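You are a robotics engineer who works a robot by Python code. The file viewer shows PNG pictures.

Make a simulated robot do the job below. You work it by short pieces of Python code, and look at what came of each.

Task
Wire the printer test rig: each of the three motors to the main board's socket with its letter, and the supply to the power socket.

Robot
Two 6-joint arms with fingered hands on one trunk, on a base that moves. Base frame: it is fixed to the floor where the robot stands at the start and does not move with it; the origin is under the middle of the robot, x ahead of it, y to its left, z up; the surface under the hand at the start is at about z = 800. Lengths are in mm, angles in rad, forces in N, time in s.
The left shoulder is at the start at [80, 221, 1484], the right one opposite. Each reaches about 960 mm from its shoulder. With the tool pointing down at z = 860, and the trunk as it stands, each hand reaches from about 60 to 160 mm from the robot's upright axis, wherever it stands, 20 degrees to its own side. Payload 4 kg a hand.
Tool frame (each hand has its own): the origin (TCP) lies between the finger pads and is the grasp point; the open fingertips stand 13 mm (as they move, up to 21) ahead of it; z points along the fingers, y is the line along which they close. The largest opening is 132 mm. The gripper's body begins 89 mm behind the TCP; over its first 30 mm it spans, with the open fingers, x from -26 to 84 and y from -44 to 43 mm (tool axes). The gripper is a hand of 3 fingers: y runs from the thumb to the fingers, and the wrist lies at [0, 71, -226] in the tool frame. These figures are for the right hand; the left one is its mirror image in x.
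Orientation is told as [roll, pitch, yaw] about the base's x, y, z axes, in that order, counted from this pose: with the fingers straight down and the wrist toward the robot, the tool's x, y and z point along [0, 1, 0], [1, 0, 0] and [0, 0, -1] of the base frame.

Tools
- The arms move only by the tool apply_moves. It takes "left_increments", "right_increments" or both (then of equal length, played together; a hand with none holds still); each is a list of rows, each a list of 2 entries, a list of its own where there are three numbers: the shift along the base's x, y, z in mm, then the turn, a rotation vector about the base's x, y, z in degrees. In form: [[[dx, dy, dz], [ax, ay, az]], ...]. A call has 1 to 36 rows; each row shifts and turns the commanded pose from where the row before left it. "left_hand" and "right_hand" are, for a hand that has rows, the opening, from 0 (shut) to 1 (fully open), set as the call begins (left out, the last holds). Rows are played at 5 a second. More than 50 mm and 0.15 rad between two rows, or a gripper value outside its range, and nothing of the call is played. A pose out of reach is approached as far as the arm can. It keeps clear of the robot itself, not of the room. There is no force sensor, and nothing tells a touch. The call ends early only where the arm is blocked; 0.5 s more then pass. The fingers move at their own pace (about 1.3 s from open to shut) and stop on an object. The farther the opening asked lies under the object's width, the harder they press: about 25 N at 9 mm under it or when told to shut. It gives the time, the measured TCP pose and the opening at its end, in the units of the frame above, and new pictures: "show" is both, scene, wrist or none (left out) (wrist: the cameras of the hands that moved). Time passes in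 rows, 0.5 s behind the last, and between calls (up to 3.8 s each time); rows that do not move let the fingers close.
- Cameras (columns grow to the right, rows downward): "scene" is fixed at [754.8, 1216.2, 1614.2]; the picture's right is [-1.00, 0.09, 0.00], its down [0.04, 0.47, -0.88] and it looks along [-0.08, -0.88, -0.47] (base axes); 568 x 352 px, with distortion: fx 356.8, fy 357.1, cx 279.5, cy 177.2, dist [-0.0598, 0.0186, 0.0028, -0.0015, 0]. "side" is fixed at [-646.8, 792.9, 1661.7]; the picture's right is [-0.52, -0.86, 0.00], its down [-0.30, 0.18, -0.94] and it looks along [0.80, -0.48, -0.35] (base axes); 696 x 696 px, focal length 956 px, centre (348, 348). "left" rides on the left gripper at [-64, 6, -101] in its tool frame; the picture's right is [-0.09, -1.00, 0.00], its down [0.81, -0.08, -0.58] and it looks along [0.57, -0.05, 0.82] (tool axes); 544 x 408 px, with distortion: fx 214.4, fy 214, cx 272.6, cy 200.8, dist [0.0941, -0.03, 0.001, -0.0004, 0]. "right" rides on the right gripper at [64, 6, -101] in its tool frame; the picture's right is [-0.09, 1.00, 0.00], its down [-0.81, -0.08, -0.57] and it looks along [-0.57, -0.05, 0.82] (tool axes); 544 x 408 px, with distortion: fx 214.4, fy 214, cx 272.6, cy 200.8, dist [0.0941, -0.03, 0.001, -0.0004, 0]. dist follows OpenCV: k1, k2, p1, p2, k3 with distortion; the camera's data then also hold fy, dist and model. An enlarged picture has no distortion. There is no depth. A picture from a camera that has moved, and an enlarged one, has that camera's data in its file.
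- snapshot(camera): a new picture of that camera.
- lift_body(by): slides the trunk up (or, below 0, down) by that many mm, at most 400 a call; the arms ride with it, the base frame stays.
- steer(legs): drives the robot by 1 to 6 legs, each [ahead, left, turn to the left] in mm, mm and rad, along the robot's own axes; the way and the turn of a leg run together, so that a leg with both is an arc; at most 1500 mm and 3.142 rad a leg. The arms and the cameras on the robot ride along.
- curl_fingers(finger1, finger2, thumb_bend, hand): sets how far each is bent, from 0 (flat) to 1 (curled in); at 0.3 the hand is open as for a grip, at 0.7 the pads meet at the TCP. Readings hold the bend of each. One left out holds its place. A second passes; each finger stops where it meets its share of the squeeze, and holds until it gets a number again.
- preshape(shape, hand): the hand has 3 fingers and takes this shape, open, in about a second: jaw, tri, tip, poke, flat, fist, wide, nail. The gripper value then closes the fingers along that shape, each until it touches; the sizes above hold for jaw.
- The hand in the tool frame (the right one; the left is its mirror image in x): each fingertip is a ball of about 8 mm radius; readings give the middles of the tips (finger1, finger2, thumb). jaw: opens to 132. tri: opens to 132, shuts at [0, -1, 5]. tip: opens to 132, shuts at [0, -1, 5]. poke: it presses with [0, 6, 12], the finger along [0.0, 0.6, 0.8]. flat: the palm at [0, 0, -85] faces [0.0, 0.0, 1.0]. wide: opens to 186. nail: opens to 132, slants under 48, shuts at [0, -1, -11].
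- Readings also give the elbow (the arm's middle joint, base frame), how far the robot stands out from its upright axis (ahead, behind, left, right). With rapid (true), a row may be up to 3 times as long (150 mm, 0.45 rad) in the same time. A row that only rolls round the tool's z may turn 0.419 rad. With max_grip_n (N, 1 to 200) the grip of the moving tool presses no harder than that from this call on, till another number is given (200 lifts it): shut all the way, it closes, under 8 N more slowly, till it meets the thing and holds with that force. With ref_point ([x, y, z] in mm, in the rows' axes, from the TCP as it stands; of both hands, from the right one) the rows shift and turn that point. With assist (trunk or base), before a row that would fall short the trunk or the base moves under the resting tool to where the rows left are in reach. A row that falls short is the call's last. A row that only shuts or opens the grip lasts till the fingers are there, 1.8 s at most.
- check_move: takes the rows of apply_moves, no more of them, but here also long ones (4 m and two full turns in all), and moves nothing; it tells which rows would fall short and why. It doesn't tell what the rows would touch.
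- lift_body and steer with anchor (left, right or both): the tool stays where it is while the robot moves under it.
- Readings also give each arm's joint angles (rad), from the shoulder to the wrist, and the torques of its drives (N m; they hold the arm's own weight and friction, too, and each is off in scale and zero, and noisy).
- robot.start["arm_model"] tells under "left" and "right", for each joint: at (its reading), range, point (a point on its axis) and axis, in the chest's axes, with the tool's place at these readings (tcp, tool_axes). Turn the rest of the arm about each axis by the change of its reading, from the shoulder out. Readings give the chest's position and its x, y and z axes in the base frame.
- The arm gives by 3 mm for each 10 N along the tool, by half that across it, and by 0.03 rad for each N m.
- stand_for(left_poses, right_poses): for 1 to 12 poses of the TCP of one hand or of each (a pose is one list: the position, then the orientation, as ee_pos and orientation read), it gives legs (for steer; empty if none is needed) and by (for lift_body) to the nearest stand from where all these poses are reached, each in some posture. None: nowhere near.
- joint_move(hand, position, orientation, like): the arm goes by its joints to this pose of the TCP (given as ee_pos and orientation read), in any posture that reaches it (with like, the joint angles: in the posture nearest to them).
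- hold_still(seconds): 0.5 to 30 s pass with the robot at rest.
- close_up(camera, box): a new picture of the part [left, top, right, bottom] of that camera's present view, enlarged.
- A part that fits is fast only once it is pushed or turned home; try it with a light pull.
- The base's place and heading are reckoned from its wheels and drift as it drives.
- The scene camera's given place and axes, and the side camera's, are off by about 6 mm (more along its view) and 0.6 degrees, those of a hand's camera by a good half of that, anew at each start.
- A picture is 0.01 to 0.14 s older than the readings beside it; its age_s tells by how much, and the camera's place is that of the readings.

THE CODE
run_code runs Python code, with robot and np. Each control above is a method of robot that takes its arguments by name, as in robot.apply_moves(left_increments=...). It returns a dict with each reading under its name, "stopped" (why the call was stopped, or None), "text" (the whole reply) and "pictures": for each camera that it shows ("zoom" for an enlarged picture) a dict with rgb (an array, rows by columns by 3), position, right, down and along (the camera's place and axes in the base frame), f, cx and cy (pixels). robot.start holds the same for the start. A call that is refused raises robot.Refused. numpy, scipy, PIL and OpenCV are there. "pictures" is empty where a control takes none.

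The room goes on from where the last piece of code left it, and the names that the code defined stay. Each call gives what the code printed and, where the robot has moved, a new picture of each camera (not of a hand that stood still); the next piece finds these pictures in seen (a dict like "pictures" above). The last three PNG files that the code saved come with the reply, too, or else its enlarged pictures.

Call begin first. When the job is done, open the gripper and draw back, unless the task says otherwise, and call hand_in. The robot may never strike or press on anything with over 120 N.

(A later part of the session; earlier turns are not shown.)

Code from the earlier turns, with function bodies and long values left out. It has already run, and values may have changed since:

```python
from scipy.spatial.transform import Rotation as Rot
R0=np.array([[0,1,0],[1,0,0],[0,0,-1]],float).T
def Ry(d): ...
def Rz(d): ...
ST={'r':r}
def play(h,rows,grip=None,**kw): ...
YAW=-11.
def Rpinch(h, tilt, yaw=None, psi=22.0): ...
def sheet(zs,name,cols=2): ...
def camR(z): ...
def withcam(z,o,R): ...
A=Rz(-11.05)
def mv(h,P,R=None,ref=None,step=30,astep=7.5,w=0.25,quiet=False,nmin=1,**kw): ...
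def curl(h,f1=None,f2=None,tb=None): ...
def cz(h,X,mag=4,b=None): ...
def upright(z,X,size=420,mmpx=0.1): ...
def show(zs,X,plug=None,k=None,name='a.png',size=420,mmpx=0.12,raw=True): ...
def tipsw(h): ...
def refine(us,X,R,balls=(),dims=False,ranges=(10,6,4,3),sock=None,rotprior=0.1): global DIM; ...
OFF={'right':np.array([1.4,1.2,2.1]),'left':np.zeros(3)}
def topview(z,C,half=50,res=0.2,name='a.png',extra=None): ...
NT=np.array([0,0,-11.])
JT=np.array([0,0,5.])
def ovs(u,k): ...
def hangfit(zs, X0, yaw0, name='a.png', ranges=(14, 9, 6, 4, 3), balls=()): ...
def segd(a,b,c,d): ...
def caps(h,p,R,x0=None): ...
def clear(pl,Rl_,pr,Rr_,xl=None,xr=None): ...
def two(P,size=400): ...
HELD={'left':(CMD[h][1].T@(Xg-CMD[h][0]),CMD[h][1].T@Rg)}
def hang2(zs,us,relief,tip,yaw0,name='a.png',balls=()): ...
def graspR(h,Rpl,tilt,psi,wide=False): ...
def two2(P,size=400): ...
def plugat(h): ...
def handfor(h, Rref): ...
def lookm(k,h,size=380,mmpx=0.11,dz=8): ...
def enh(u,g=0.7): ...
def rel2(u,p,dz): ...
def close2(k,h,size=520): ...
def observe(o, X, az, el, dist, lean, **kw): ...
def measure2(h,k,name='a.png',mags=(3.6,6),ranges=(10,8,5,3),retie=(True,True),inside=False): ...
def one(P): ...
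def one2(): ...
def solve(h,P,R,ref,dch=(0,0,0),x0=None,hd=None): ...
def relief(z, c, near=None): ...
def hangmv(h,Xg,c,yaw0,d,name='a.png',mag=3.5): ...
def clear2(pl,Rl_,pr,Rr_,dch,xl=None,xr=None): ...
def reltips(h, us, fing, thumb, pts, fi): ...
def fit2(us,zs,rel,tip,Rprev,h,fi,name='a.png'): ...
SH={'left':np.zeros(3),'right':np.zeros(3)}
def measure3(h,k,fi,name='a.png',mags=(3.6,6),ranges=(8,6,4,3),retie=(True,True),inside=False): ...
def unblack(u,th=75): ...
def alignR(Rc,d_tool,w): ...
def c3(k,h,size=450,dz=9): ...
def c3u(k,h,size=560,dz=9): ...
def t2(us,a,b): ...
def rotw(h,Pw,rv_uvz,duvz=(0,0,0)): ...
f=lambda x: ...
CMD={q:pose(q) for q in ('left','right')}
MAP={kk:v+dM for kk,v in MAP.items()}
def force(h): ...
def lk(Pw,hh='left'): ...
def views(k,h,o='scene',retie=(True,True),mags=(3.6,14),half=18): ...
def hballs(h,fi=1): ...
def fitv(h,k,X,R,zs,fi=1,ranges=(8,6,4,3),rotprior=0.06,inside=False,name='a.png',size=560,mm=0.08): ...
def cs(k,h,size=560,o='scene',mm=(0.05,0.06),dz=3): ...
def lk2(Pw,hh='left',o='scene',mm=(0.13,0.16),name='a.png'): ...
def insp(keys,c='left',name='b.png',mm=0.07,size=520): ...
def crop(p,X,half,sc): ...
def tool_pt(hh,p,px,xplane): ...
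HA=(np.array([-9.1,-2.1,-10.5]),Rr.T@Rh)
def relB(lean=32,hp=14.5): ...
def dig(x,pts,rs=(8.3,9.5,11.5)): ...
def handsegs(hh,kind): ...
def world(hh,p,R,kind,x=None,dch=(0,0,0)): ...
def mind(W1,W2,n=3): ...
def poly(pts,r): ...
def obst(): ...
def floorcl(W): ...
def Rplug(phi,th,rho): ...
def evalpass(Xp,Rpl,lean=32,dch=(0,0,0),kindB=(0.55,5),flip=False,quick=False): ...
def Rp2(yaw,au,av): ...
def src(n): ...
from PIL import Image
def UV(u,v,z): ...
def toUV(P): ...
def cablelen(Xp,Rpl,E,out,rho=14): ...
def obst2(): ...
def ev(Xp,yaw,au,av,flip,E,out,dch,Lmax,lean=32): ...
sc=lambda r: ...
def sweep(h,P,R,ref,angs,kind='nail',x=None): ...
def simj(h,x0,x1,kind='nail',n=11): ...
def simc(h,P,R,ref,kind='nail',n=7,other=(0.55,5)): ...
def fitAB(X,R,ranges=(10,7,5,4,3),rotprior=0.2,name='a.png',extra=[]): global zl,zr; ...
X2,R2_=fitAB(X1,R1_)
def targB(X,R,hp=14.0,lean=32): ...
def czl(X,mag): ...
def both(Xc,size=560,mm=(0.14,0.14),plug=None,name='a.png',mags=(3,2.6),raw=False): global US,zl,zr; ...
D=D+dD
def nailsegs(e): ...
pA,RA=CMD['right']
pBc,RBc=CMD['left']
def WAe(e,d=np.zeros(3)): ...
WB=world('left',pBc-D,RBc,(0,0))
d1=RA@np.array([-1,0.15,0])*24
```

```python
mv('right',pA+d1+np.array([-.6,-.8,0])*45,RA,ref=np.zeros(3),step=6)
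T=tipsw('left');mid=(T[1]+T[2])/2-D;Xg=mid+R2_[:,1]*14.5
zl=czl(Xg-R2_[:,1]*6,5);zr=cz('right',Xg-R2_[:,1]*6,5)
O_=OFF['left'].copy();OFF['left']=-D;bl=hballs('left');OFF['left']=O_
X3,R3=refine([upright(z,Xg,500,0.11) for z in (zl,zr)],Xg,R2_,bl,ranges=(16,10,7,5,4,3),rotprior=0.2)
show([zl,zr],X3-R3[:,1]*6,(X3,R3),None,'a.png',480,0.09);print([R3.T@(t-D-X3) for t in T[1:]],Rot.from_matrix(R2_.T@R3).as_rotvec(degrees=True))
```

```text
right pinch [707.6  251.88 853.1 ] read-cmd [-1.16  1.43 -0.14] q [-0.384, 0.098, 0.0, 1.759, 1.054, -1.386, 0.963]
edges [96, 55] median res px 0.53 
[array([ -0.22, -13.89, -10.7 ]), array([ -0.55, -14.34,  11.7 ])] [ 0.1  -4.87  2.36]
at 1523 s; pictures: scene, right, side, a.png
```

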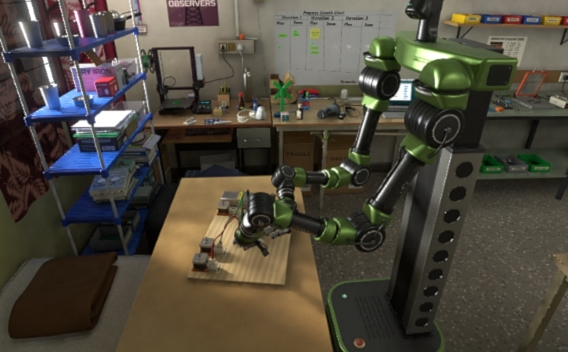

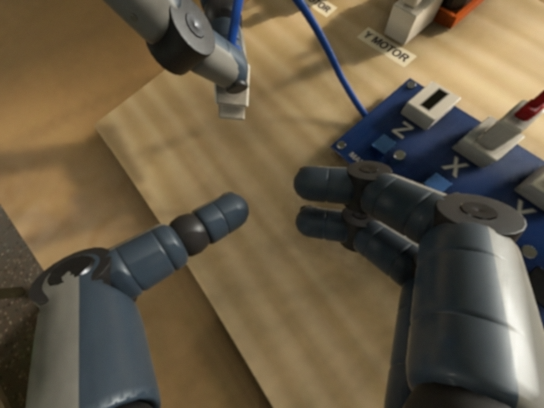

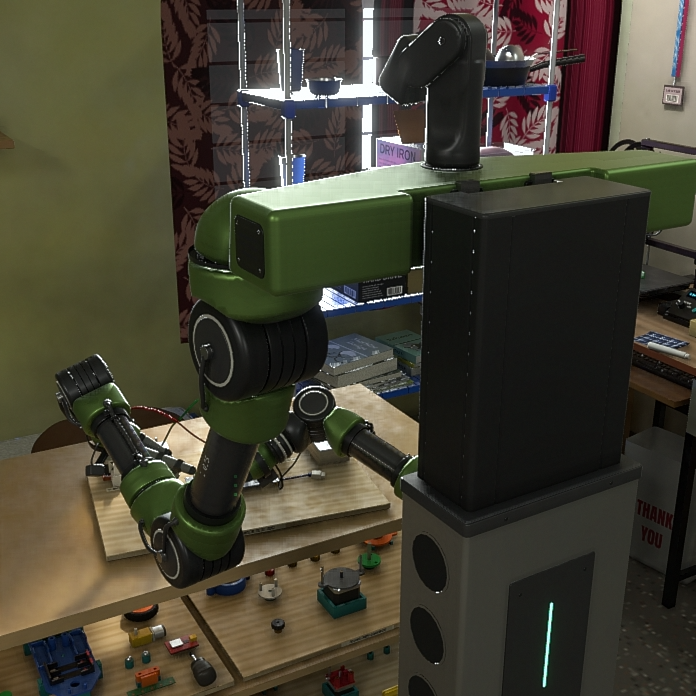

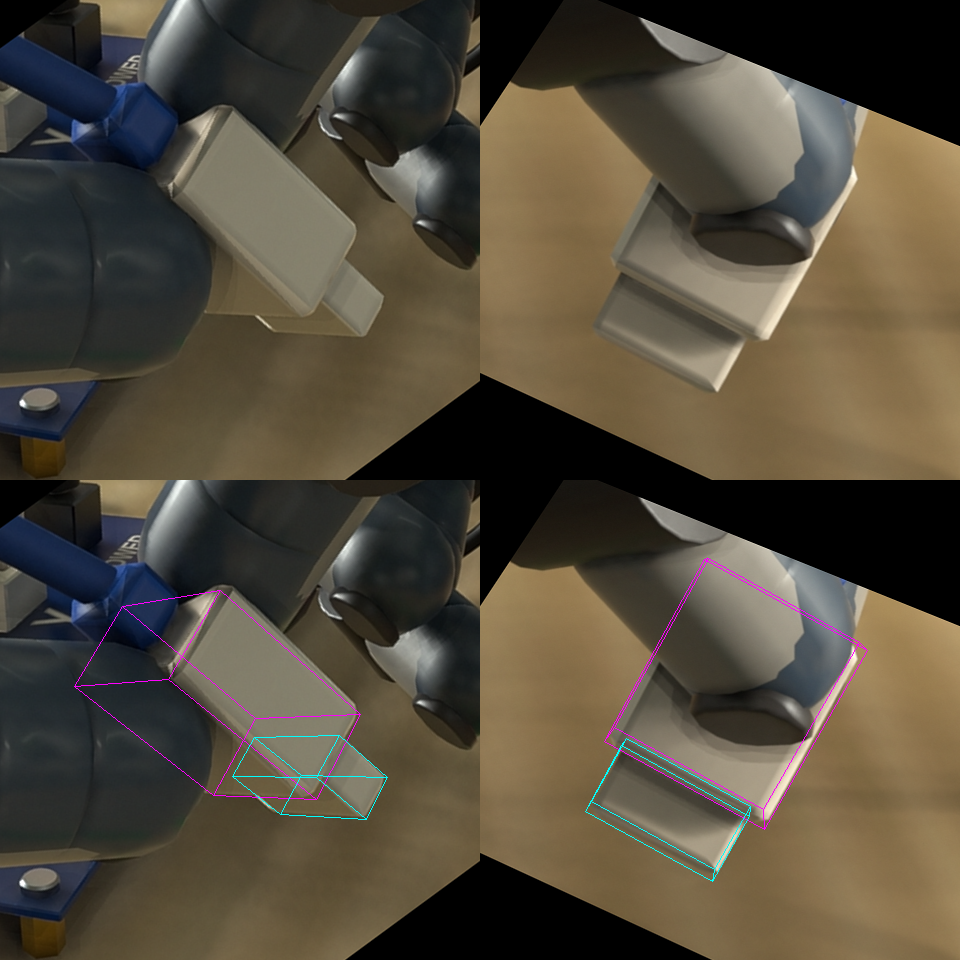

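```python
pBc,RBc=CMD['left'];HELD['left']=(RBc.T@(X3+D-pBc),RBc.T@R3);print(HELD['left'])
RAp_=Rz(-20)@RA
if simc('right',[640,130,880],RA,np.zeros(3),n=4,other=(0,0)): mv('right',[640,130,880],RA,ref=np.zeros(3),step=20)
if simc('right',[620,-130,950],RA,np.zeros(3),n=4,other=(0,0)): mv('right',[620,-130,950],RA,ref=np.zeros(3),step=30)
h='left';k='bZ';Rh=handfor(h,RBc);print(Rh[:,2],A.T@Rh[:,2])
for kind in ((0,0),(0.55,0)):
    print(kind);simc(h,MAP[k]+[0,0,14]-OFF[h],Rh,HELD[h][0],kind=kind,n=5,other='nail')
    x=solve(h,MAP[k]-OFF[h],Rh,HELD[h][0]);W=world(h,MAP[k]-Rh@HELD[h][0],Rh,kind,x);print([(float(a),b,c) for a,b,c in mind(W,obst2(),6)])
```

```text
(array([-0.23,  7.14, 15.95]), array([[ 0.65, -0.49, -0.58],
       [-0.52,  0.27, -0.81],
       [ 0.56,  0.82, -0.08]]))
0.33 [-0.32  0.03  1.86  1.07 -1.46  0.97] rig 86.0 ('f1', 'green') other 59.2 ('th', 'f1') floor 35.8 f2
0.67 [-0.23 -0.04  1.97  1.1  -1.55  0.97] rig 101.9 ('f1', 'barrel') other 98.6 ('th', 'f1') floor 45.3 f2
1.0 [-0.13 -0.1   2.07  1.14 -1.65  0.95] rig 118.7 ('f1', 'barrel') other 140.8 ('th', 'f1') floor 54.8 f2
right pinch [645.65 134.86 881.88] read-cmd [0.1 0.  0.8] q [-0.117, -0.115, 0.0, 2.084, 1.141, -1.663, 0.948]
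0.33 [ 0.14 -0.1   2.13  1.24 -1.91  0.93] rig 119.2 ('f1', 'sup') other 223.0 ('th', 'f1') floor 78.3 f2
0.6666666666666666 None
[ 0.53 -0.19 -0.82] [ 0.56 -0.08 -0.82]
(0, 0)
0.25 [ 0.06  0.28  1.81  0.18 -1.54 -2.44] rig 59.9 ('box', 'red') other 108.5 ('f1', 'th') floor 47.7 th
0.5 [-0.06  0.2   1.89 -0.05 -1.37 -2.31] rig 52.5 ('box', 'red') other 82.0 ('f1', 'th') floor 45.9 th
0.75 [-0.2   0.15  1.91 -0.34 -1.21 -2.1 ] rig 30.4 ('f2', 'sockets') other 71.6 ('f1', 'f1') floor 42.0 f1
1.0 [-0.34  0.13  1.84 -0.69 -1.11 -1.83] rig 11.8 ('f2', 'red') other 56.6 ('wrist', 'cam') floor 16.6 f1
[(0.3, 'f2', 'sockets'), (4.9, 'th', 'sockets'), (10.3, 'f2', 'red'), (25.7, 'th', 'red'), (36.7, 'palm', 'red'), (41.7, 'th', 'green')]
(0.55, 0)
0.25 [ 0.06  0.28  1.81  0.18 -1.54 -2.44] rig 59.9 ('box', 'red') other 151.4 ('f1', 'th') floor 47.7 th
0.5 [-0.06  0.2   1.89 -0.05 -1.37 -2.31] rig 52.5 ('box', 'red') other 138.1 ('f1', 'f1') floor 43.1 f1
0.75 [-0.2   0.15  1.91 -0.34 -1.21 -2.1 ] rig 30.4 ('f2', 'sockets') other 119.7 ('f1', 'f1') floor 32.4 f1
1.0 [-0.34  0.13  1.84 -0.69 -1.11 -1.83] rig 11.8 ('f2', 'red') other 56.6 ('wrist', 'cam') floor 21.3 f1
[(0.3, 'f2', 'sockets'), (4.9, 'th', 'sockets'), (6.4, 'f1', 'sockets'), (10.3, 'f2', 'red'), (21.3, 'f1', 'red'), (25.7, 'th', 'red')]
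at 1525 s; pictures: scene, right, side
```

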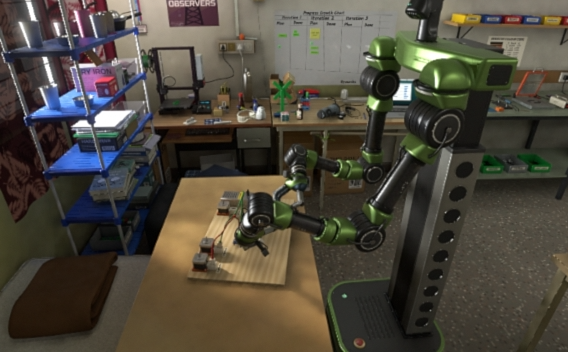

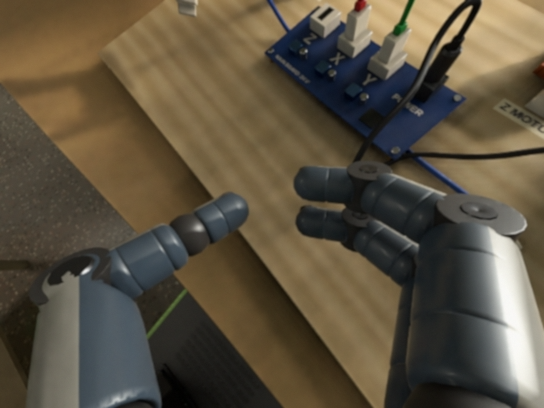

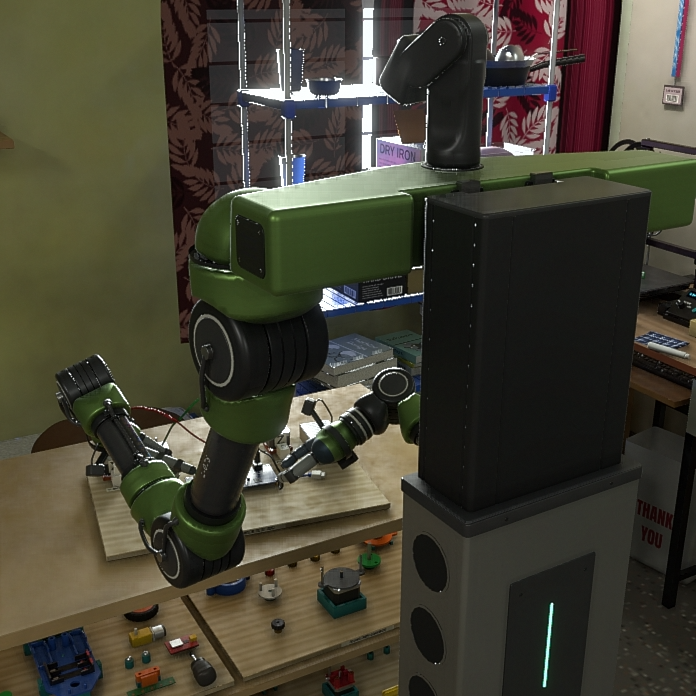

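```python
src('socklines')
Rpk=Rz(0+90)@Rz(180)@R0
Rmid=Rot.from_rotvec(0.6*Rot.from_matrix(Rpk@RA.T).as_rotvec()).as_matrix()@RA
if simc('right',[620,0,900],Rmid,np.zeros(3),n=4,other=(0,0)):
    mv('right',[620,0,900],Rmid,ref=np.zeros(3),step=25)
    if simc('right',[610,-220,930],Rmid,np.zeros(3),n=4,other=(0,0)): mv('right',[610,-220,930],Rmid,ref=np.zeros(3),step=30)
curl('left',0.63)
zl=czl(X3-R3[:,1]*6,5);show([zl],X3-R3[:,1]*6,(X3,R3),None,'a.png',480,0.09)
```

```text
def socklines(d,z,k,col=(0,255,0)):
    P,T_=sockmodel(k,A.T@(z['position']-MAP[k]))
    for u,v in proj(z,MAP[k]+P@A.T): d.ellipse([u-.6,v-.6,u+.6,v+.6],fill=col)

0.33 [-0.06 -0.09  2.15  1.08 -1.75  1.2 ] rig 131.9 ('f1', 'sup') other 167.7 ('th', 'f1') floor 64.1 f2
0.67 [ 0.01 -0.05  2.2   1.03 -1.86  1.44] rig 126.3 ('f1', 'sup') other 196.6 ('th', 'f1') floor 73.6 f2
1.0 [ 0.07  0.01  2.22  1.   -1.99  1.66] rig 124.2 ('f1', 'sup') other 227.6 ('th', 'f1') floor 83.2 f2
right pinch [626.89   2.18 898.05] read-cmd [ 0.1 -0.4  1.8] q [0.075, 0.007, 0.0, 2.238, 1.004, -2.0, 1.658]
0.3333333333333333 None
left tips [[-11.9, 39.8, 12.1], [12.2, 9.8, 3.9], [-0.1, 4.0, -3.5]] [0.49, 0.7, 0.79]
at 1530 s; pictures: scene, right, left, side, a.png
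```

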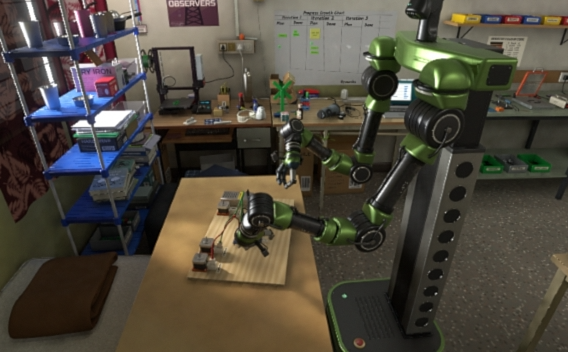

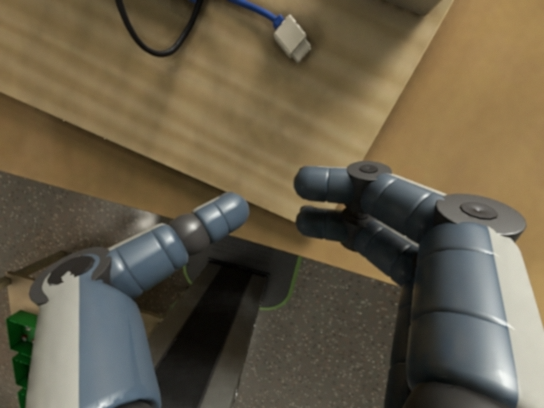

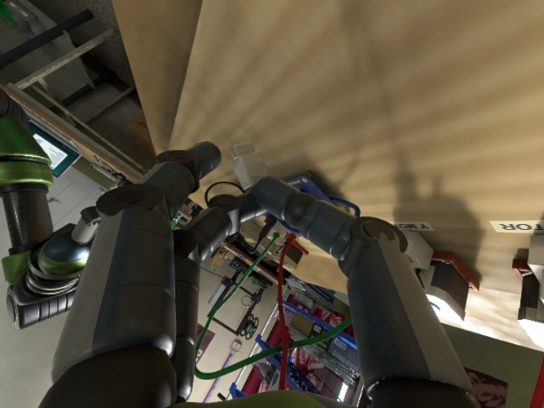

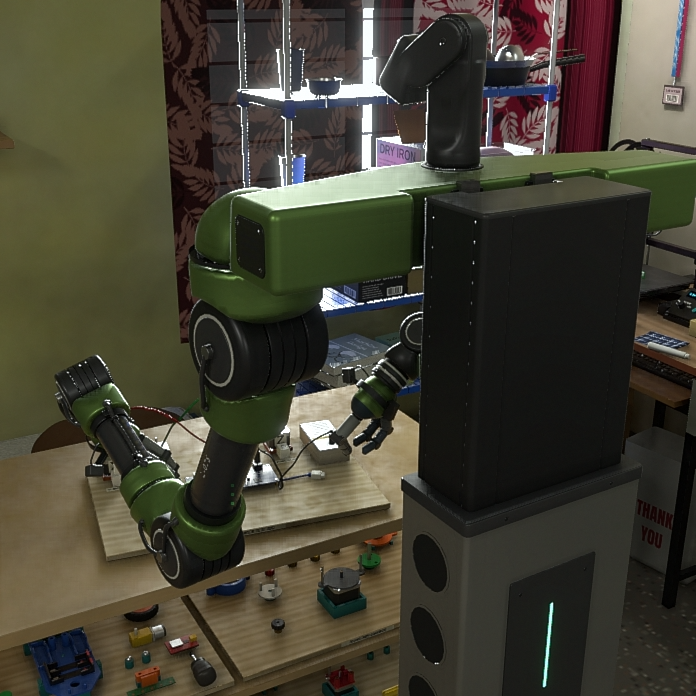

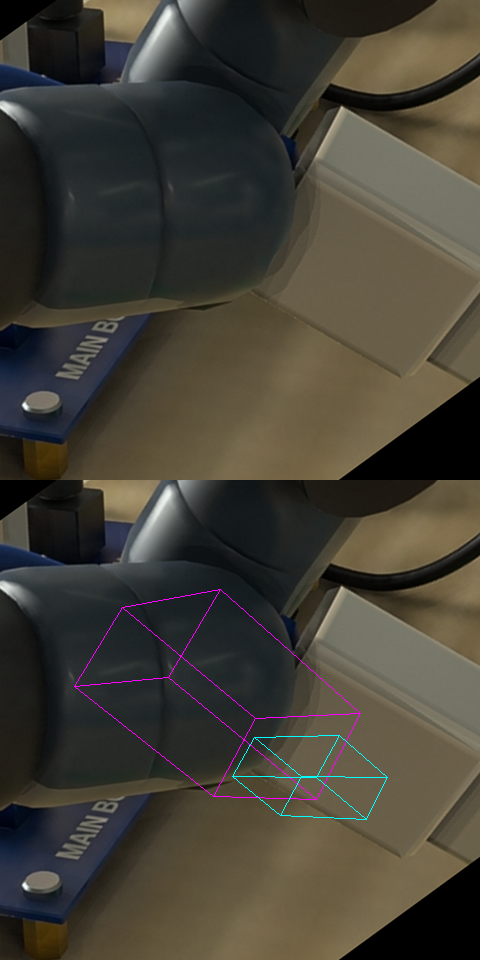

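```python
r=robot.hold_still(seconds=0.6);ST['r']=r;print(r['left_fingertips'],r['left_bend'])
T=tipsw('left');mid=(T[1]+T[2])/2
zl=cz('left',mid,2.5);z=cz('scene',mid-SH['scene']+[0,0,-10],10);z2=cz('side',mid,8)
sheet([enh(upright(q,mid+[0,0,-10],500,0.2),0.8) for q in (zl,z,z2)],'a.png',3)
```

```text
[[-11.9, 39.8, 12.1], [12.2, 9.8, 3.9], [-0.1, 4.0, -3.5]] [0.49, 0.7, 0.79]
at 1530 s; pictures: scene, side, a.png
```

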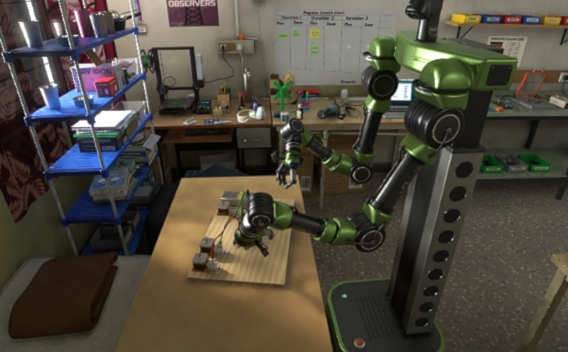

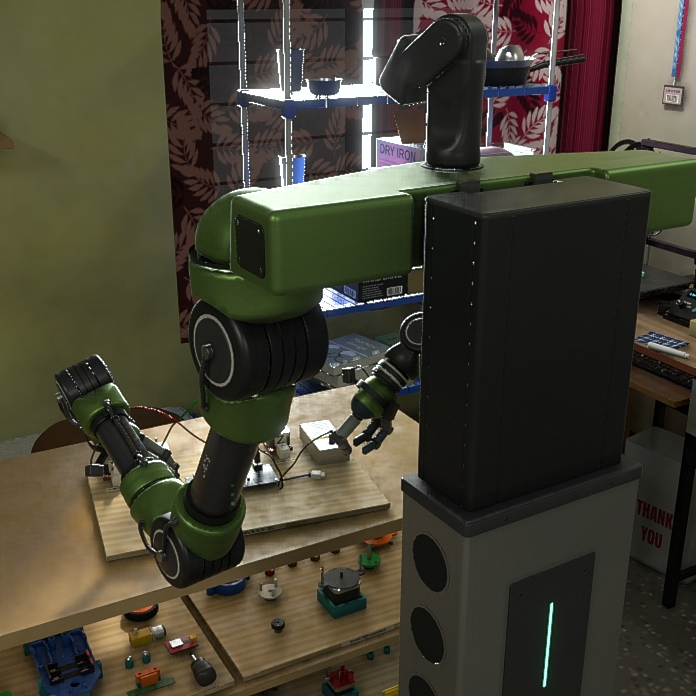

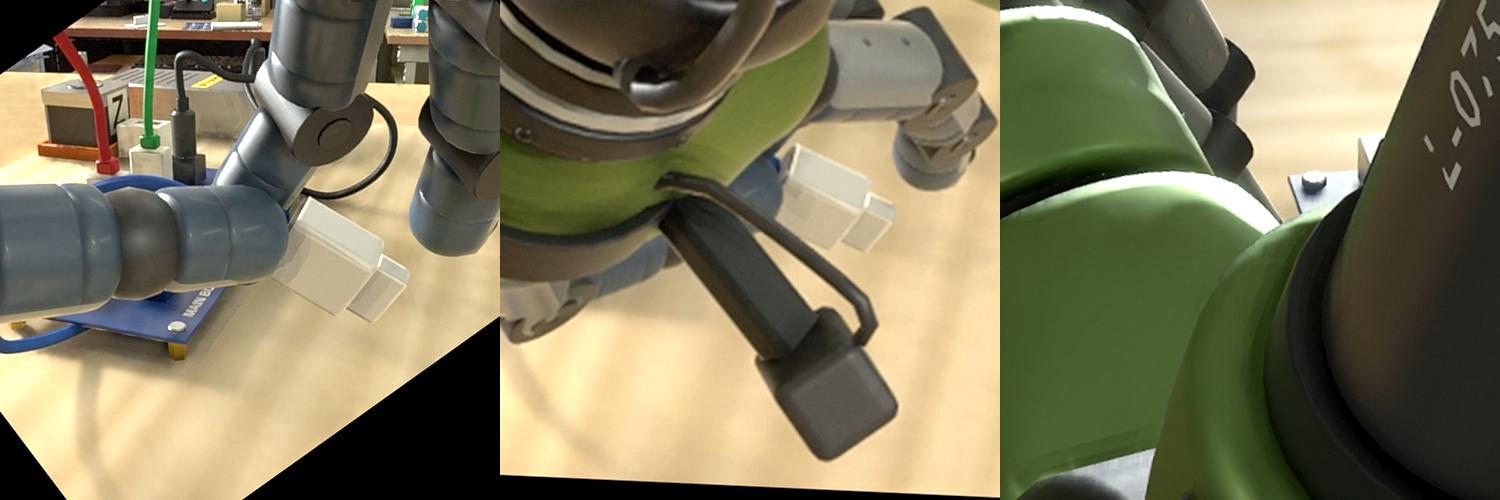

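```python
p,Rc=CMD['left'];ref=np.array([6,7,0.]);print(toUV(p+Rc@ref),[toUV(t).round() for t in T])
Rn=Rot.from_rotvec(A@[15,12,0],degrees=True).as_matrix()@Rc
Pn=UV(-100,165,842)
if simc('left',Pn,Rn,ref,kind=(0.55,0),n=4,other='nail'): mv('left',Pn,Rn,ref=ref,step=8,astep=3)
T=tipsw('left');mid=(T[1]+T[2])/2;print([toUV(t).round() for t in T],ST['r']['left_fingertips'])
zl=cz('left',mid,2);z=cz('scene',mid-SH['scene']+[0,0,-10],8)
sheet([enh(upright(q,mid+[0,0,-10],600,0.25),0.8) for q in (zl,z)],'a.png',2)
```

```text
[-61.77 140.34 884.38] [array([-100.,  130.,  883.]), array([-60., 133., 886.]), array([-63., 148., 883.])]
0.33 [ 0.13  0.35  1.69  0.25 -1.74 -2.56] rig 80.6 ('box', 'red') other 269.8 ('f2', 'th') floor 35.4 th
0.67 [ 0.1   0.34  1.68  0.14 -1.77 -2.58] rig 88.4 ('box', 'red') other 276.2 ('f2', 'th') floor 21.7 th
1.0 [ 0.08  0.34  1.67  0.03 -1.8  -2.6 ] rig 95.9 ('box', 'red') other 276.6 ('fore', 'th') floor 8.1 th
left pinch [704.01 326.9  834.83] read-cmd [-0.53  1.71  1.41] q [0.077, 0.328, 0.0, 1.695, 0.035, -1.808, -2.597]
[array([-122.,  169.,  841.]), array([-88., 170., 840.]), array([-93., 178., 828.])] [[-12.4, 18.8, 5.2], [11.0, -4.8, -2.8], [-0.2, -11.8, 4.9]]
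at 1533 s; pictures: scene, left, side, a.png
```

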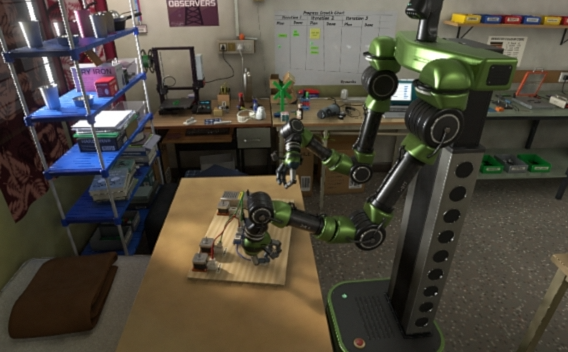

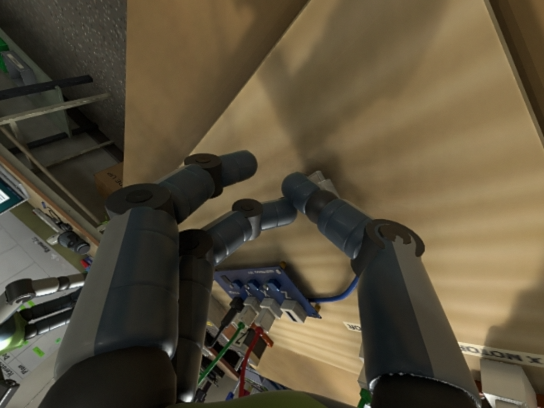

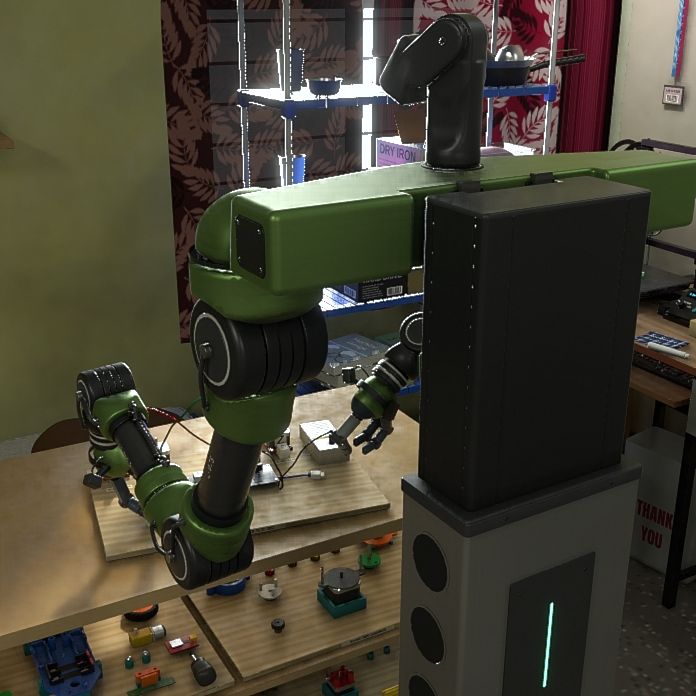

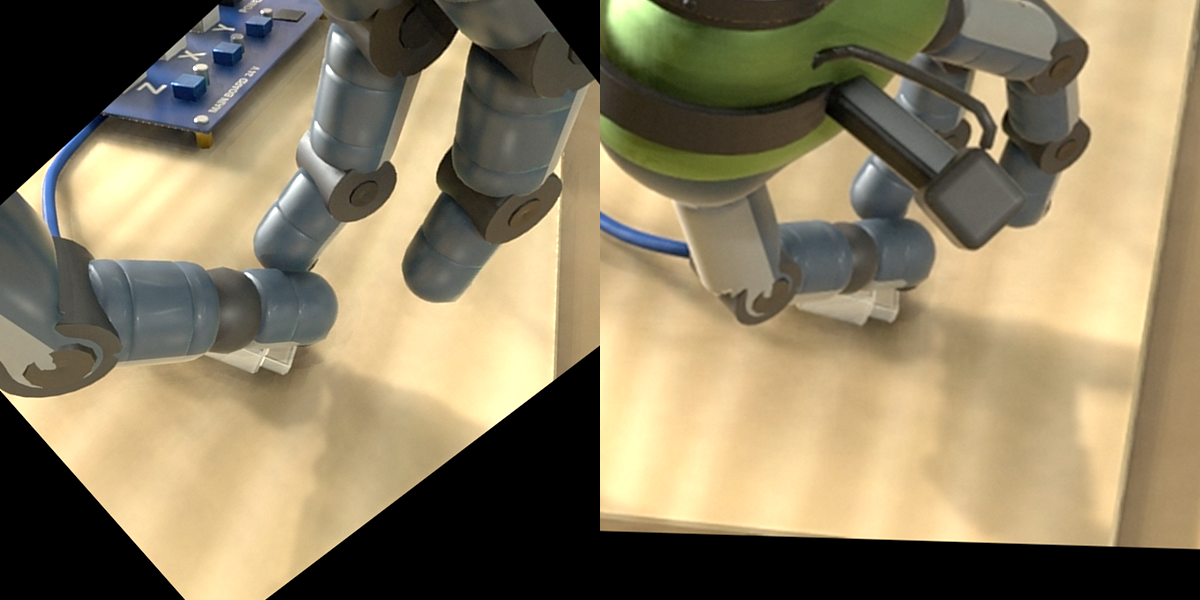

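```python
p,Rc=CMD['left'];mv('left',p+[0,10,50],Rc,ref=np.zeros(3),step=10)
curl('left',0.62,0.635,0.645)
mv('left',[690,480,960],Rc,ref=np.zeros(3),step=25)
z=cz('scene',UV(-30,60,820),4.5);Image.fromarray(z['rgb']).resize((1136,702)).save('a.png')
z=cz('scene',UV(-80,170,816)-SH['scene'],12);z=withcam(z,z['position']+SH['scene'],camR(z));topview(z,UV(-70,170,820),half=50,res=0.2,name='b.png')
```

```text
left pinch [703.82 336.89 884.6 ] read-cmd [-0.8  -0.02 -0.94] q [0.099, 0.382, 0.0, 1.77, 0.042, -1.936, -2.613]
left tips [[-11.8, 20.2, 5.2], [11.6, 19.2, 5.6], [0.5, -19.2, 3.9]] [0.62, 0.63, 0.64]
  resync left [  7.5 -76.5 -42. ] [-0.1  -0.09  0.12]
left pinch [699.13 396.78 914.8 ] read-cmd [  7.5 -76.5 -42. ] q [0.222, 0.431, 0.0, 1.791, 0.072, -2.012, -2.716]
at 1536 s; pictures: scene, left, side, a.png, b.png
```

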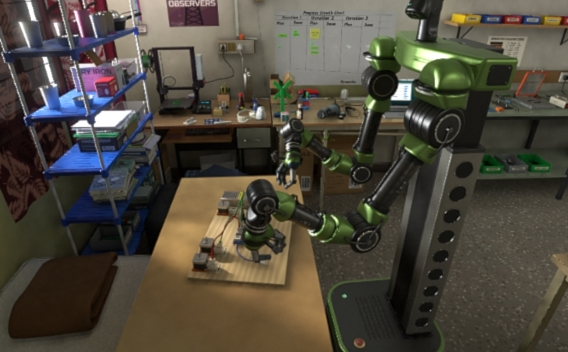

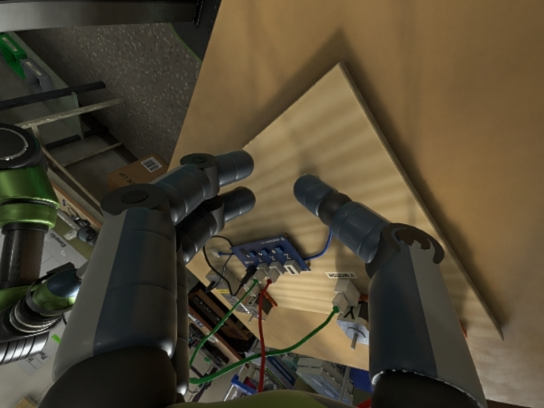

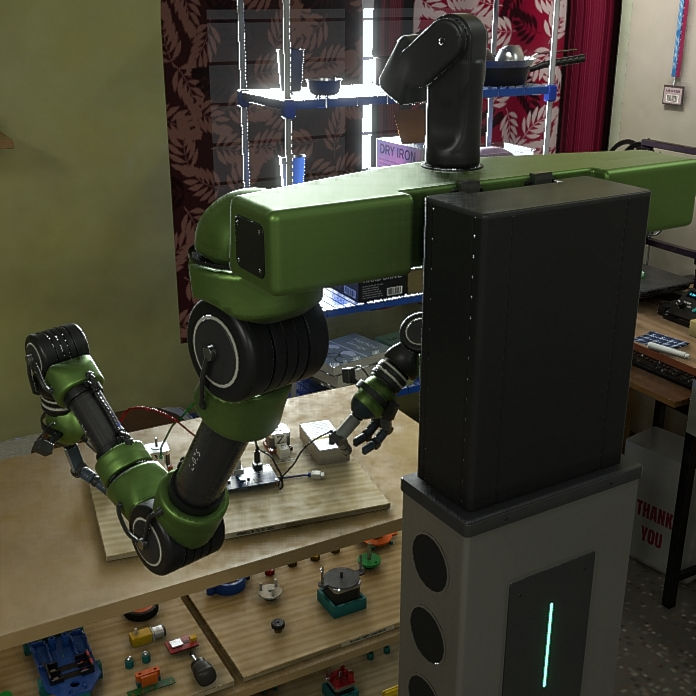

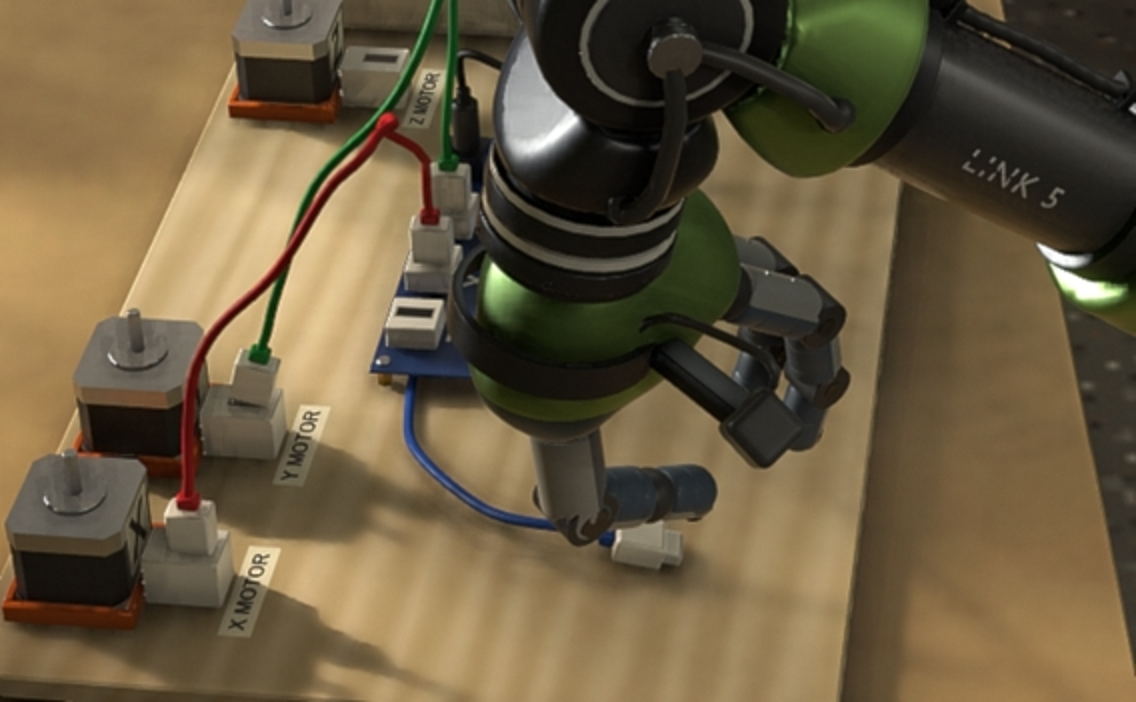

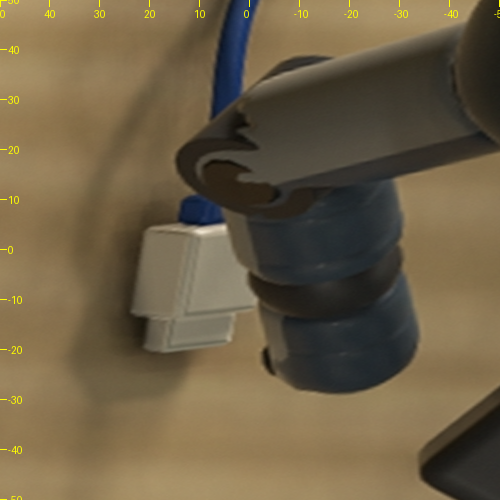

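```python
IDLE={0.63:[(20,5),(33,-16),(41,-49),(25,-100)],0.55:[(33,6),(42,-17),(47,-50),(25,-100)],0.45:[(50,6.5),(54,-18),(53,-52),(25,-100)],0.3:[(74,5),(72,-20),(62,-55),(25,-100)],0.15:[(91,-2),(83,-27),(66,-58),(25,-100)],0:[(104,-12),(92,-35),(70,-62),(25,-100)]}
_hs=globals().get('_hs',handsegs)
def handsegs(hh,kind):
    if kind=='nail' or len(kind)==2: return _hs(hh,kind)
    idle,e,fi=kind;Dd=_hs(hh,(0,e));s=1 if hh=='right' else -1
    act=[(10+e,4.5),(25+e*.8,-16),(37+e*.4,-48),(25,-100)]
    Dd['f1']=dig(12*s,act if fi==0 else IDLE[idle]);Dd['f2']=dig(-12*s,act if fi==1 else IDLE[idle]);return Dd
def relB(lean=32,hp=14.5,fi=1):
    sx=12 if fi==1 else -12
    RB=alignR(Rpinch('left',-lean,YAW+90-(4 if fi==1 else -4),30 if fi==1 else -30),np.array([0,-9.5,3.8])-np.array([sx,10,4.5]),A[:,1])
    Rpl=np.c_[-A[:,0],[0,0,-1.],-A[:,1]];Rrel=RB.T@Rpl;return np.array([sx/2,0.3,4.2])+Rrel[:,1]*hp,Rrel
Rstd=np.c_[-A[:,0],[0,0,-1.],-A[:,1]]
HA2=(np.array([-8,-3,-10.8]),HA[1]@Rz(4))
f3=lambda L:[(float(a),b,c) for a,b,c in L]
for lean in (15,24,32):
    hb,Rb=relB(lean,14,0);RBs=Rstd@Rb.T;print('lean',lean,A.T@RBs[:,2])
    RAs=Rstd@Ry(180)@HA2[1].T;WA=world('right',-RAs@HA2[0],RAs,'nail')
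    for idle in (0.45,0.3,0.15,0):
        kB=(idle,2.5,0);print(' idle',idle,'pass',f3(mind(WA,world('left',-RBs@hb,RBs,kB),3)))
        for kk in ('bZ','mZ'):
            x=solve('left',MAP[kk],RBs,hb,x0=np.array([-.4,.1,1.8,-.7,-1.1,-1.8]));W=world('left',MAP[kk]-RBs@hb,RBs,(idle,0,0),x)
            O=obst2();O.pop('sockets');O[kk]=O.get(kk,O['mX'])[:1];print('    ',kk,None if x is None else x.round(2),f3(mind(W,O,3)))
```

```text
lean 15 [ 0.26 -0.03 -0.97]
 idle 0.45 pass [(-14.3, 'f1', 'f2'), (1.7, 'f1', 'f1'), (4.3, 'th', 'th')]
     bZ None [(-14.8, 'f1', 'red'), (-9.1, 'neck', 'green'), (-3.4, 'box', 'red')]
     mZ [-0.58  0.94  0.66 -0.48 -1.92 -0.64] [(0.1, 'f2', 'mZ'), (6.7, 'f1', 'mZ'), (6.7, 'th', 'mZ')]
 idle 0.3 pass [(-13.1, 'f1', 'f2'), (1.7, 'f1', 'f1'), (4.3, 'th', 'th')]
     bZ None [(-14.8, 'f1', 'red'), (-9.1, 'neck', 'green'), (-3.4, 'box', 'red')]
     mZ [-0.58  0.94  0.66 -0.48 -1.92 -0.64] [(6.7, 'f1', 'mZ'), (6.7, 'th', 'mZ'), (16.7, 'th', 'barrel')]
 idle 0.15 pass [(1.7, 'f1', 'f1'), (3.3, 'f1', 'f2'), (4.3, 'th', 'th')]
     bZ None [(-14.8, 'f1', 'red'), (-9.1, 'neck', 'green'), (-3.4, 'box', 'red')]
     mZ [-0.58  0.94  0.66 -0.48 -1.92 -0.64] [(6.7, 'f1', 'mZ'), (6.7, 'th', 'mZ'), (16.7, 'th', 'barrel')]
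 idle 0 pass [(1.7, 'f1', 'f1'), (4.3, 'th', 'th'), (4.7, 'th', 'f1')]
     bZ None [(-14.8, 'f1', 'red'), (-9.1, 'neck', 'green'), (-3.4, 'box', 'red')]
     mZ [-0.58  0.94  0.66 -0.48 -1.92 -0.64] [(6.7, 'f1', 'mZ'), (6.7, 'th', 'mZ'), (16.7, 'th', 'barrel')]
lean 24 [ 0.41 -0.03 -0.91]
 idle 0.45 pass [(-11.4, 'f1', 'f2'), (1.7, 'f1', 'f1'), (4.3, 'th', 'th')]
     bZ [-0.34  0.47  1.49 -0.6  -1.97 -0.99] [(-9.3, 'f1', 'red'), (8.6, 'box', 'red'), (11.3, 'f2', 'red')]
     mZ [-0.61  0.78  0.94 -0.53 -1.92 -0.62] [(3.2, 'f2', 'mZ'), (6.7, 'f1', 'mZ'), (6.7, 'th', 'mZ')]
 idle 0.3 pass [(-8.1, 'f1', 'f2'), (1.7, 'f1', 'f1'), (4.3, 'th', 'th')]
     bZ [-0.34  0.47  1.49 -0.6  -1.97 -0.99] [(-9.3, 'f1', 'red'), (8.6, 'box', 'red'), (17.6, 'neck', 'green')]
     mZ [-0.61  0.78  0.94 -0.53 -1.92 -0.62] [(6.7, 'f1', 'mZ'), (6.7, 'th', 'mZ'), (12.1, 'th', 'barrel')]
 idle 0.15 pass [(1.7, 'f1', 'f1'), (4.3, 'th', 'th'), (4.7, 'th', 'f1')]
     bZ [-0.34  0.47  1.49 -0.6  -1.97 -0.99] [(-9.3, 'f1', 'red'), (8.6, 'box', 'red'), (17.2, 'f2', 'green')]
     mZ [-0.61  0.78  0.94 -0.53 -1.92 -0.62] [(6.7, 'f1', 'mZ'), (6.7, 'th', 'mZ'), (12.1, 'th', 'barrel')]
 idle 0 pass [(1.7, 'f1', 'f1'), (4.3, 'th', 'th'), (4.7, 'th', 'f1')]
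     bZ [-0.34  0.47  1.49 -0.6  -1.97 -0.99] [(-9.3, 'f1', 'red'), (8.6, 'box', 'red'), (14.7, 'f2', 'green')]
     mZ [-0.61  0.78  0.94 -0.53 -1.92 -0.62] [(6.7, 'f1', 'mZ'), (6.7, 'th', 'mZ'), (12.1, 'th', 'barrel')]
lean 32 [ 0.53 -0.03 -0.85]
 idle 0.45 pass [(-5.9, 'f1', 'f2'), (1.7, 'f1', 'f1'), (4.3, 'th', 'th')]
     bZ [-0.35  0.38  1.6  -0.6  -1.88 -0.92] [(-4.8, 'f1', 'red'), (7.3, 'f2', 'red'), (22.3, 'box', 'red')]
     mZ [-0.63  0.68  1.11 -0.58 -1.86 -0.57] [(6.5, 'f2', 'mZ'), (6.7, 'f1', 'mZ'), (6.8, 'th', 'mZ')]
 idle 0.3 pass [(-1.9, 'f1', 'f2'), (1.7, 'f1', 'f1'), (4.3, 'th', 'th')]
     bZ [-0.35  0.38  1.6  -0.6  -1.88 -0.92] [(-4.8, 'f1', 'red'), (15.6, 'f2', 'green'), (20.3, 'f2', 'red')]
     mZ [-0.63  0.68  1.11 -0.58 -1.86 -0.57] [(6.7, 'f1', 'mZ'), (6.8, 'th', 'mZ'), (9.3, 'th', 'barrel')]
 idle 0.15 pass [(1.7, 'f1', 'f1'), (4.3, 'th', 'th'), (4.7, 'th', 'f1')]
     bZ [-0.35  0.38  1.6  -0.6  -1.88 -0.92] [(-4.8, 'f1', 'red'), (12.2, 'f2', 'green'), (22.3, 'box', 'red')]
     mZ [-0.63  0.68  1.11 -0.58 -1.86 -0.57] [(6.7, 'f1', 'mZ'), (6.8, 'th', 'mZ'), (9.3, 'th', 'barrel')]
 idle 0 pass [(1.7, 'f1', 'f1'), (4.3, 'th', 'th'), (4.7, 'th', 'f1')]
     bZ [-0.35  0.38  1.6  -0.6  -1.88 -0.92] [(-4.8, 'f1', 'red'), (9.2, 'f2', 'green'), (22.3, 'box', 'red')]
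     mZ [-0.63  0.68  1.11 -0.58 -1.86 -0.57] [(6.7, 'f1', 'mZ'), (6.8, 'th', 'mZ'), (9.3, 'th', 'barrel')]
at 1536 s; pictures: none, as the robot has not moved
```

```python
for lean in (18,22,26,29):
    hb,Rb=relB(lean,14,1);RBs=Rstd@Rb.T;print('lean',lean,A.T@RBs[:,2])
    RAs=Rstd@Ry(180)@HA2[1].T;WA=world('right',-RAs@HA2[0],RAs,'nail');kB=(0,2.5,1)
    print('  pass',f3(mind(WA,world('left',-RBs@hb,RBs,kB),3)))
    kk='bZ';x=solve('left',MAP[kk],RBs,hb,x0=np.array([-.4,.1,1.8,-.7,-1.1,-1.8]));W=world('left',MAP[kk]-RBs@hb,RBs,(0,0,1),x)
    O=obst2();O.pop('sockets');print('    ',kk,None if x is None else x.round(2),f3(mind(W,O,3)),floorcl(W),toUV(W['f1'][0][0]).round())
Rl=Rpinch('left',-25,60,0);p,Rc=CMD['left']
if simc('left',[670,520,980],Rl,JT,kind=(0.55,5),n=5,other='nail'): mv('left',[670,520,980],Rl,ref=JT)
```

```text
lean 18 [ 0.31 -0.03 -0.95]
  pass [(2.7, 'th', 'f2'), (3.0, 'f1', 'th'), (3.6, 'f1', 'f2')]
     bZ [-0.36  0.31  1.68 -0.67 -1.4  -1.93] [(3.6, 'f2', 'red'), (9.9, 'th', 'red'), (13.4, 'palm', 'red')] (np.float64(21.1), 'f1') [-42.  -5. 843.]
lean 22 [ 0.37 -0.03 -0.93]
  pass [(2.7, 'th', 'f2'), (2.9, 'f1', 'th'), (3.6, 'f1', 'f2')]
     bZ [-0.36  0.26  1.71 -0.69 -1.34 -1.89] [(4.4, 'f2', 'red'), (14.4, 'th', 'red'), (20.0, 'palm', 'red')] (np.float64(16.1), 'f1') [-42.  -5. 838.]
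lean 26 [ 0.44 -0.03 -0.9 ]
  pass [(2.7, 'th', 'f2'), (2.9, 'f1', 'th'), (3.6, 'f1', 'f2')]
     bZ [-0.37  0.22  1.74 -0.72 -1.28 -1.83] [(5.3, 'f2', 'red'), (18.7, 'th', 'red'), (26.5, 'palm', 'red')] (np.float64(11.2), 'f1') [-41.  -5. 833.]
lean 29 [ 0.48 -0.03 -0.87]
  pass [(2.7, 'th', 'f2'), (2.9, 'f1', 'th'), (3.6, 'f1', 'f2')]
     bZ [-0.37  0.19  1.76 -0.74 -1.24 -1.79] [(5.9, 'f2', 'red'), (21.7, 'th', 'red'), (31.2, 'palm', 'red')] (np.float64(7.5), 'f1') [-40.  -5. 829.]
0.25 [ 0.29  0.37  1.94  0.04 -1.96 -2.66] rig 177.5 ('box', 'red') other 325.7 ('upper', 'upper') floor 104.4 th
0.5 [ 0.36  0.31  2.09  0.   -1.89 -2.59] rig 218.0 ('f2', 'red') other 325.7 ('upper', 'upper') floor 122.9 th
0.75 [ 0.42  0.25  2.21 -0.04 -1.81 -2.52] rig 238.0 ('f2', 'red') other 325.7 ('upper', 'upper') floor 141.3 th
1.0 [ 0.48  0.19  2.32 -0.08 -1.71 -2.44] rig 260.3 ('f2', 'red') other 325.7 ('upper', 'upper') floor 165.7 f1
left pinch [674.63 517.12 982.57] read-cmd [ 0.13 -0.86 -0.93] q [0.473, 0.185, 0.0, 2.332, -0.084, -1.716, -2.445]
at 1538 s; pictures: scene, left, side
```

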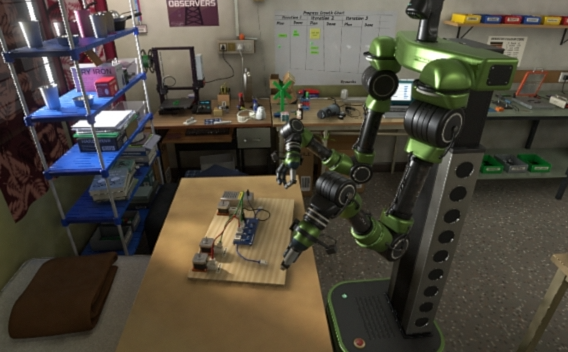

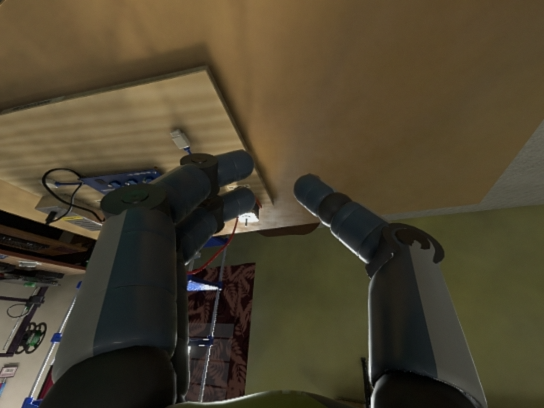

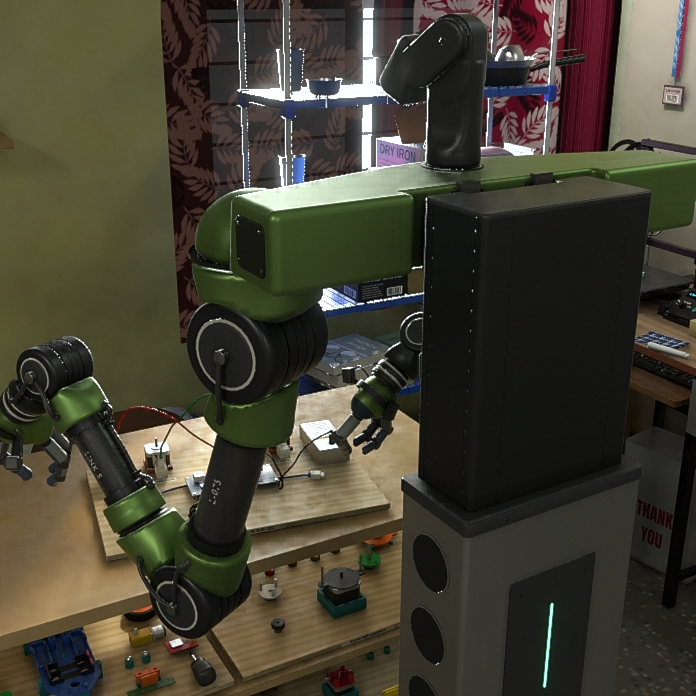

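```python
h='right';Rn=Rz(-16+90)@Rz(180)@R0
if simc(h,UV(-110,100,890),Rn,NT,n=5):
    mv(h,UV(-110,100,890),Rn,ref=NT,step=25,grip=0.22)
    if simc(h,UV(-76,178,850),Rn,NT,n=4): mv(h,UV(-76,178,850),Rn,ref=NT,step=20)
a=cz('right',UV(-72,178,818),2.5)
topview(a,UV(-72,178,822.3),half=40,res=0.125);print(ST['r']['right_fingertips'])
```

```text
0.25 [-0.16  0.07  2.16  0.83 -1.83  1.9 ] rig 132.4 ('f1', 'sup') other 324.8 ('th', 'upper') floor 79.7 f2
0.5 [-0.35  0.16  2.05  0.68 -1.71  2.13] rig 87.5 ('cam', 'green') other 287.5 ('th', 'f1') floor 75.8 f2
0.75 [-0.49  0.28  1.88  0.54 -1.61  2.35] rig 61.5 ('cam', 'green') other 223.5 ('th', 'f1') floor 72.1 f2
1.0 [-0.6   0.42  1.66  0.43 -1.52  2.54] rig 72.0 ('cam', 'green') other 165.9 ('th', 'f1') floor 68.4 f1
right pinch [683.88 261.93 874.43] read-cmd [-0.02  0.54  0.5 ] q [-0.606, 0.41, 0.0, 1.688, 0.421, -1.527, 2.552]
0.33 [-0.62  0.48  1.53  0.42 -1.44  2.53] rig 53.7 ('cam', 'red') other 152.0 ('palm', 'f2') floor 55.2 f1
0.67 [-0.64  0.54  1.39  0.42 -1.36  2.51] rig 44.3 ('cam', 'red') other 135.8 ('palm', 'f2') floor 41.8 f1
1.0 [-0.66  0.61  1.23  0.42 -1.27  2.49] rig 48.0 ('cam', 'red') other 122.4 ('palm', 'f2') floor 28.4 f1
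right pinch [732.31 331.8  834.08] read-cmd [-0.19  0.2  -0.9 ] q [-0.656, 0.592, 0.0, 1.265, 0.415, -1.286, 2.496]
[[12.2, 22.9, -11.5], [-12.0, 22.4, -10.1], [0.0, -24.0, -12.1]]
at 1543 s; pictures: scene, right, side, a.png
```

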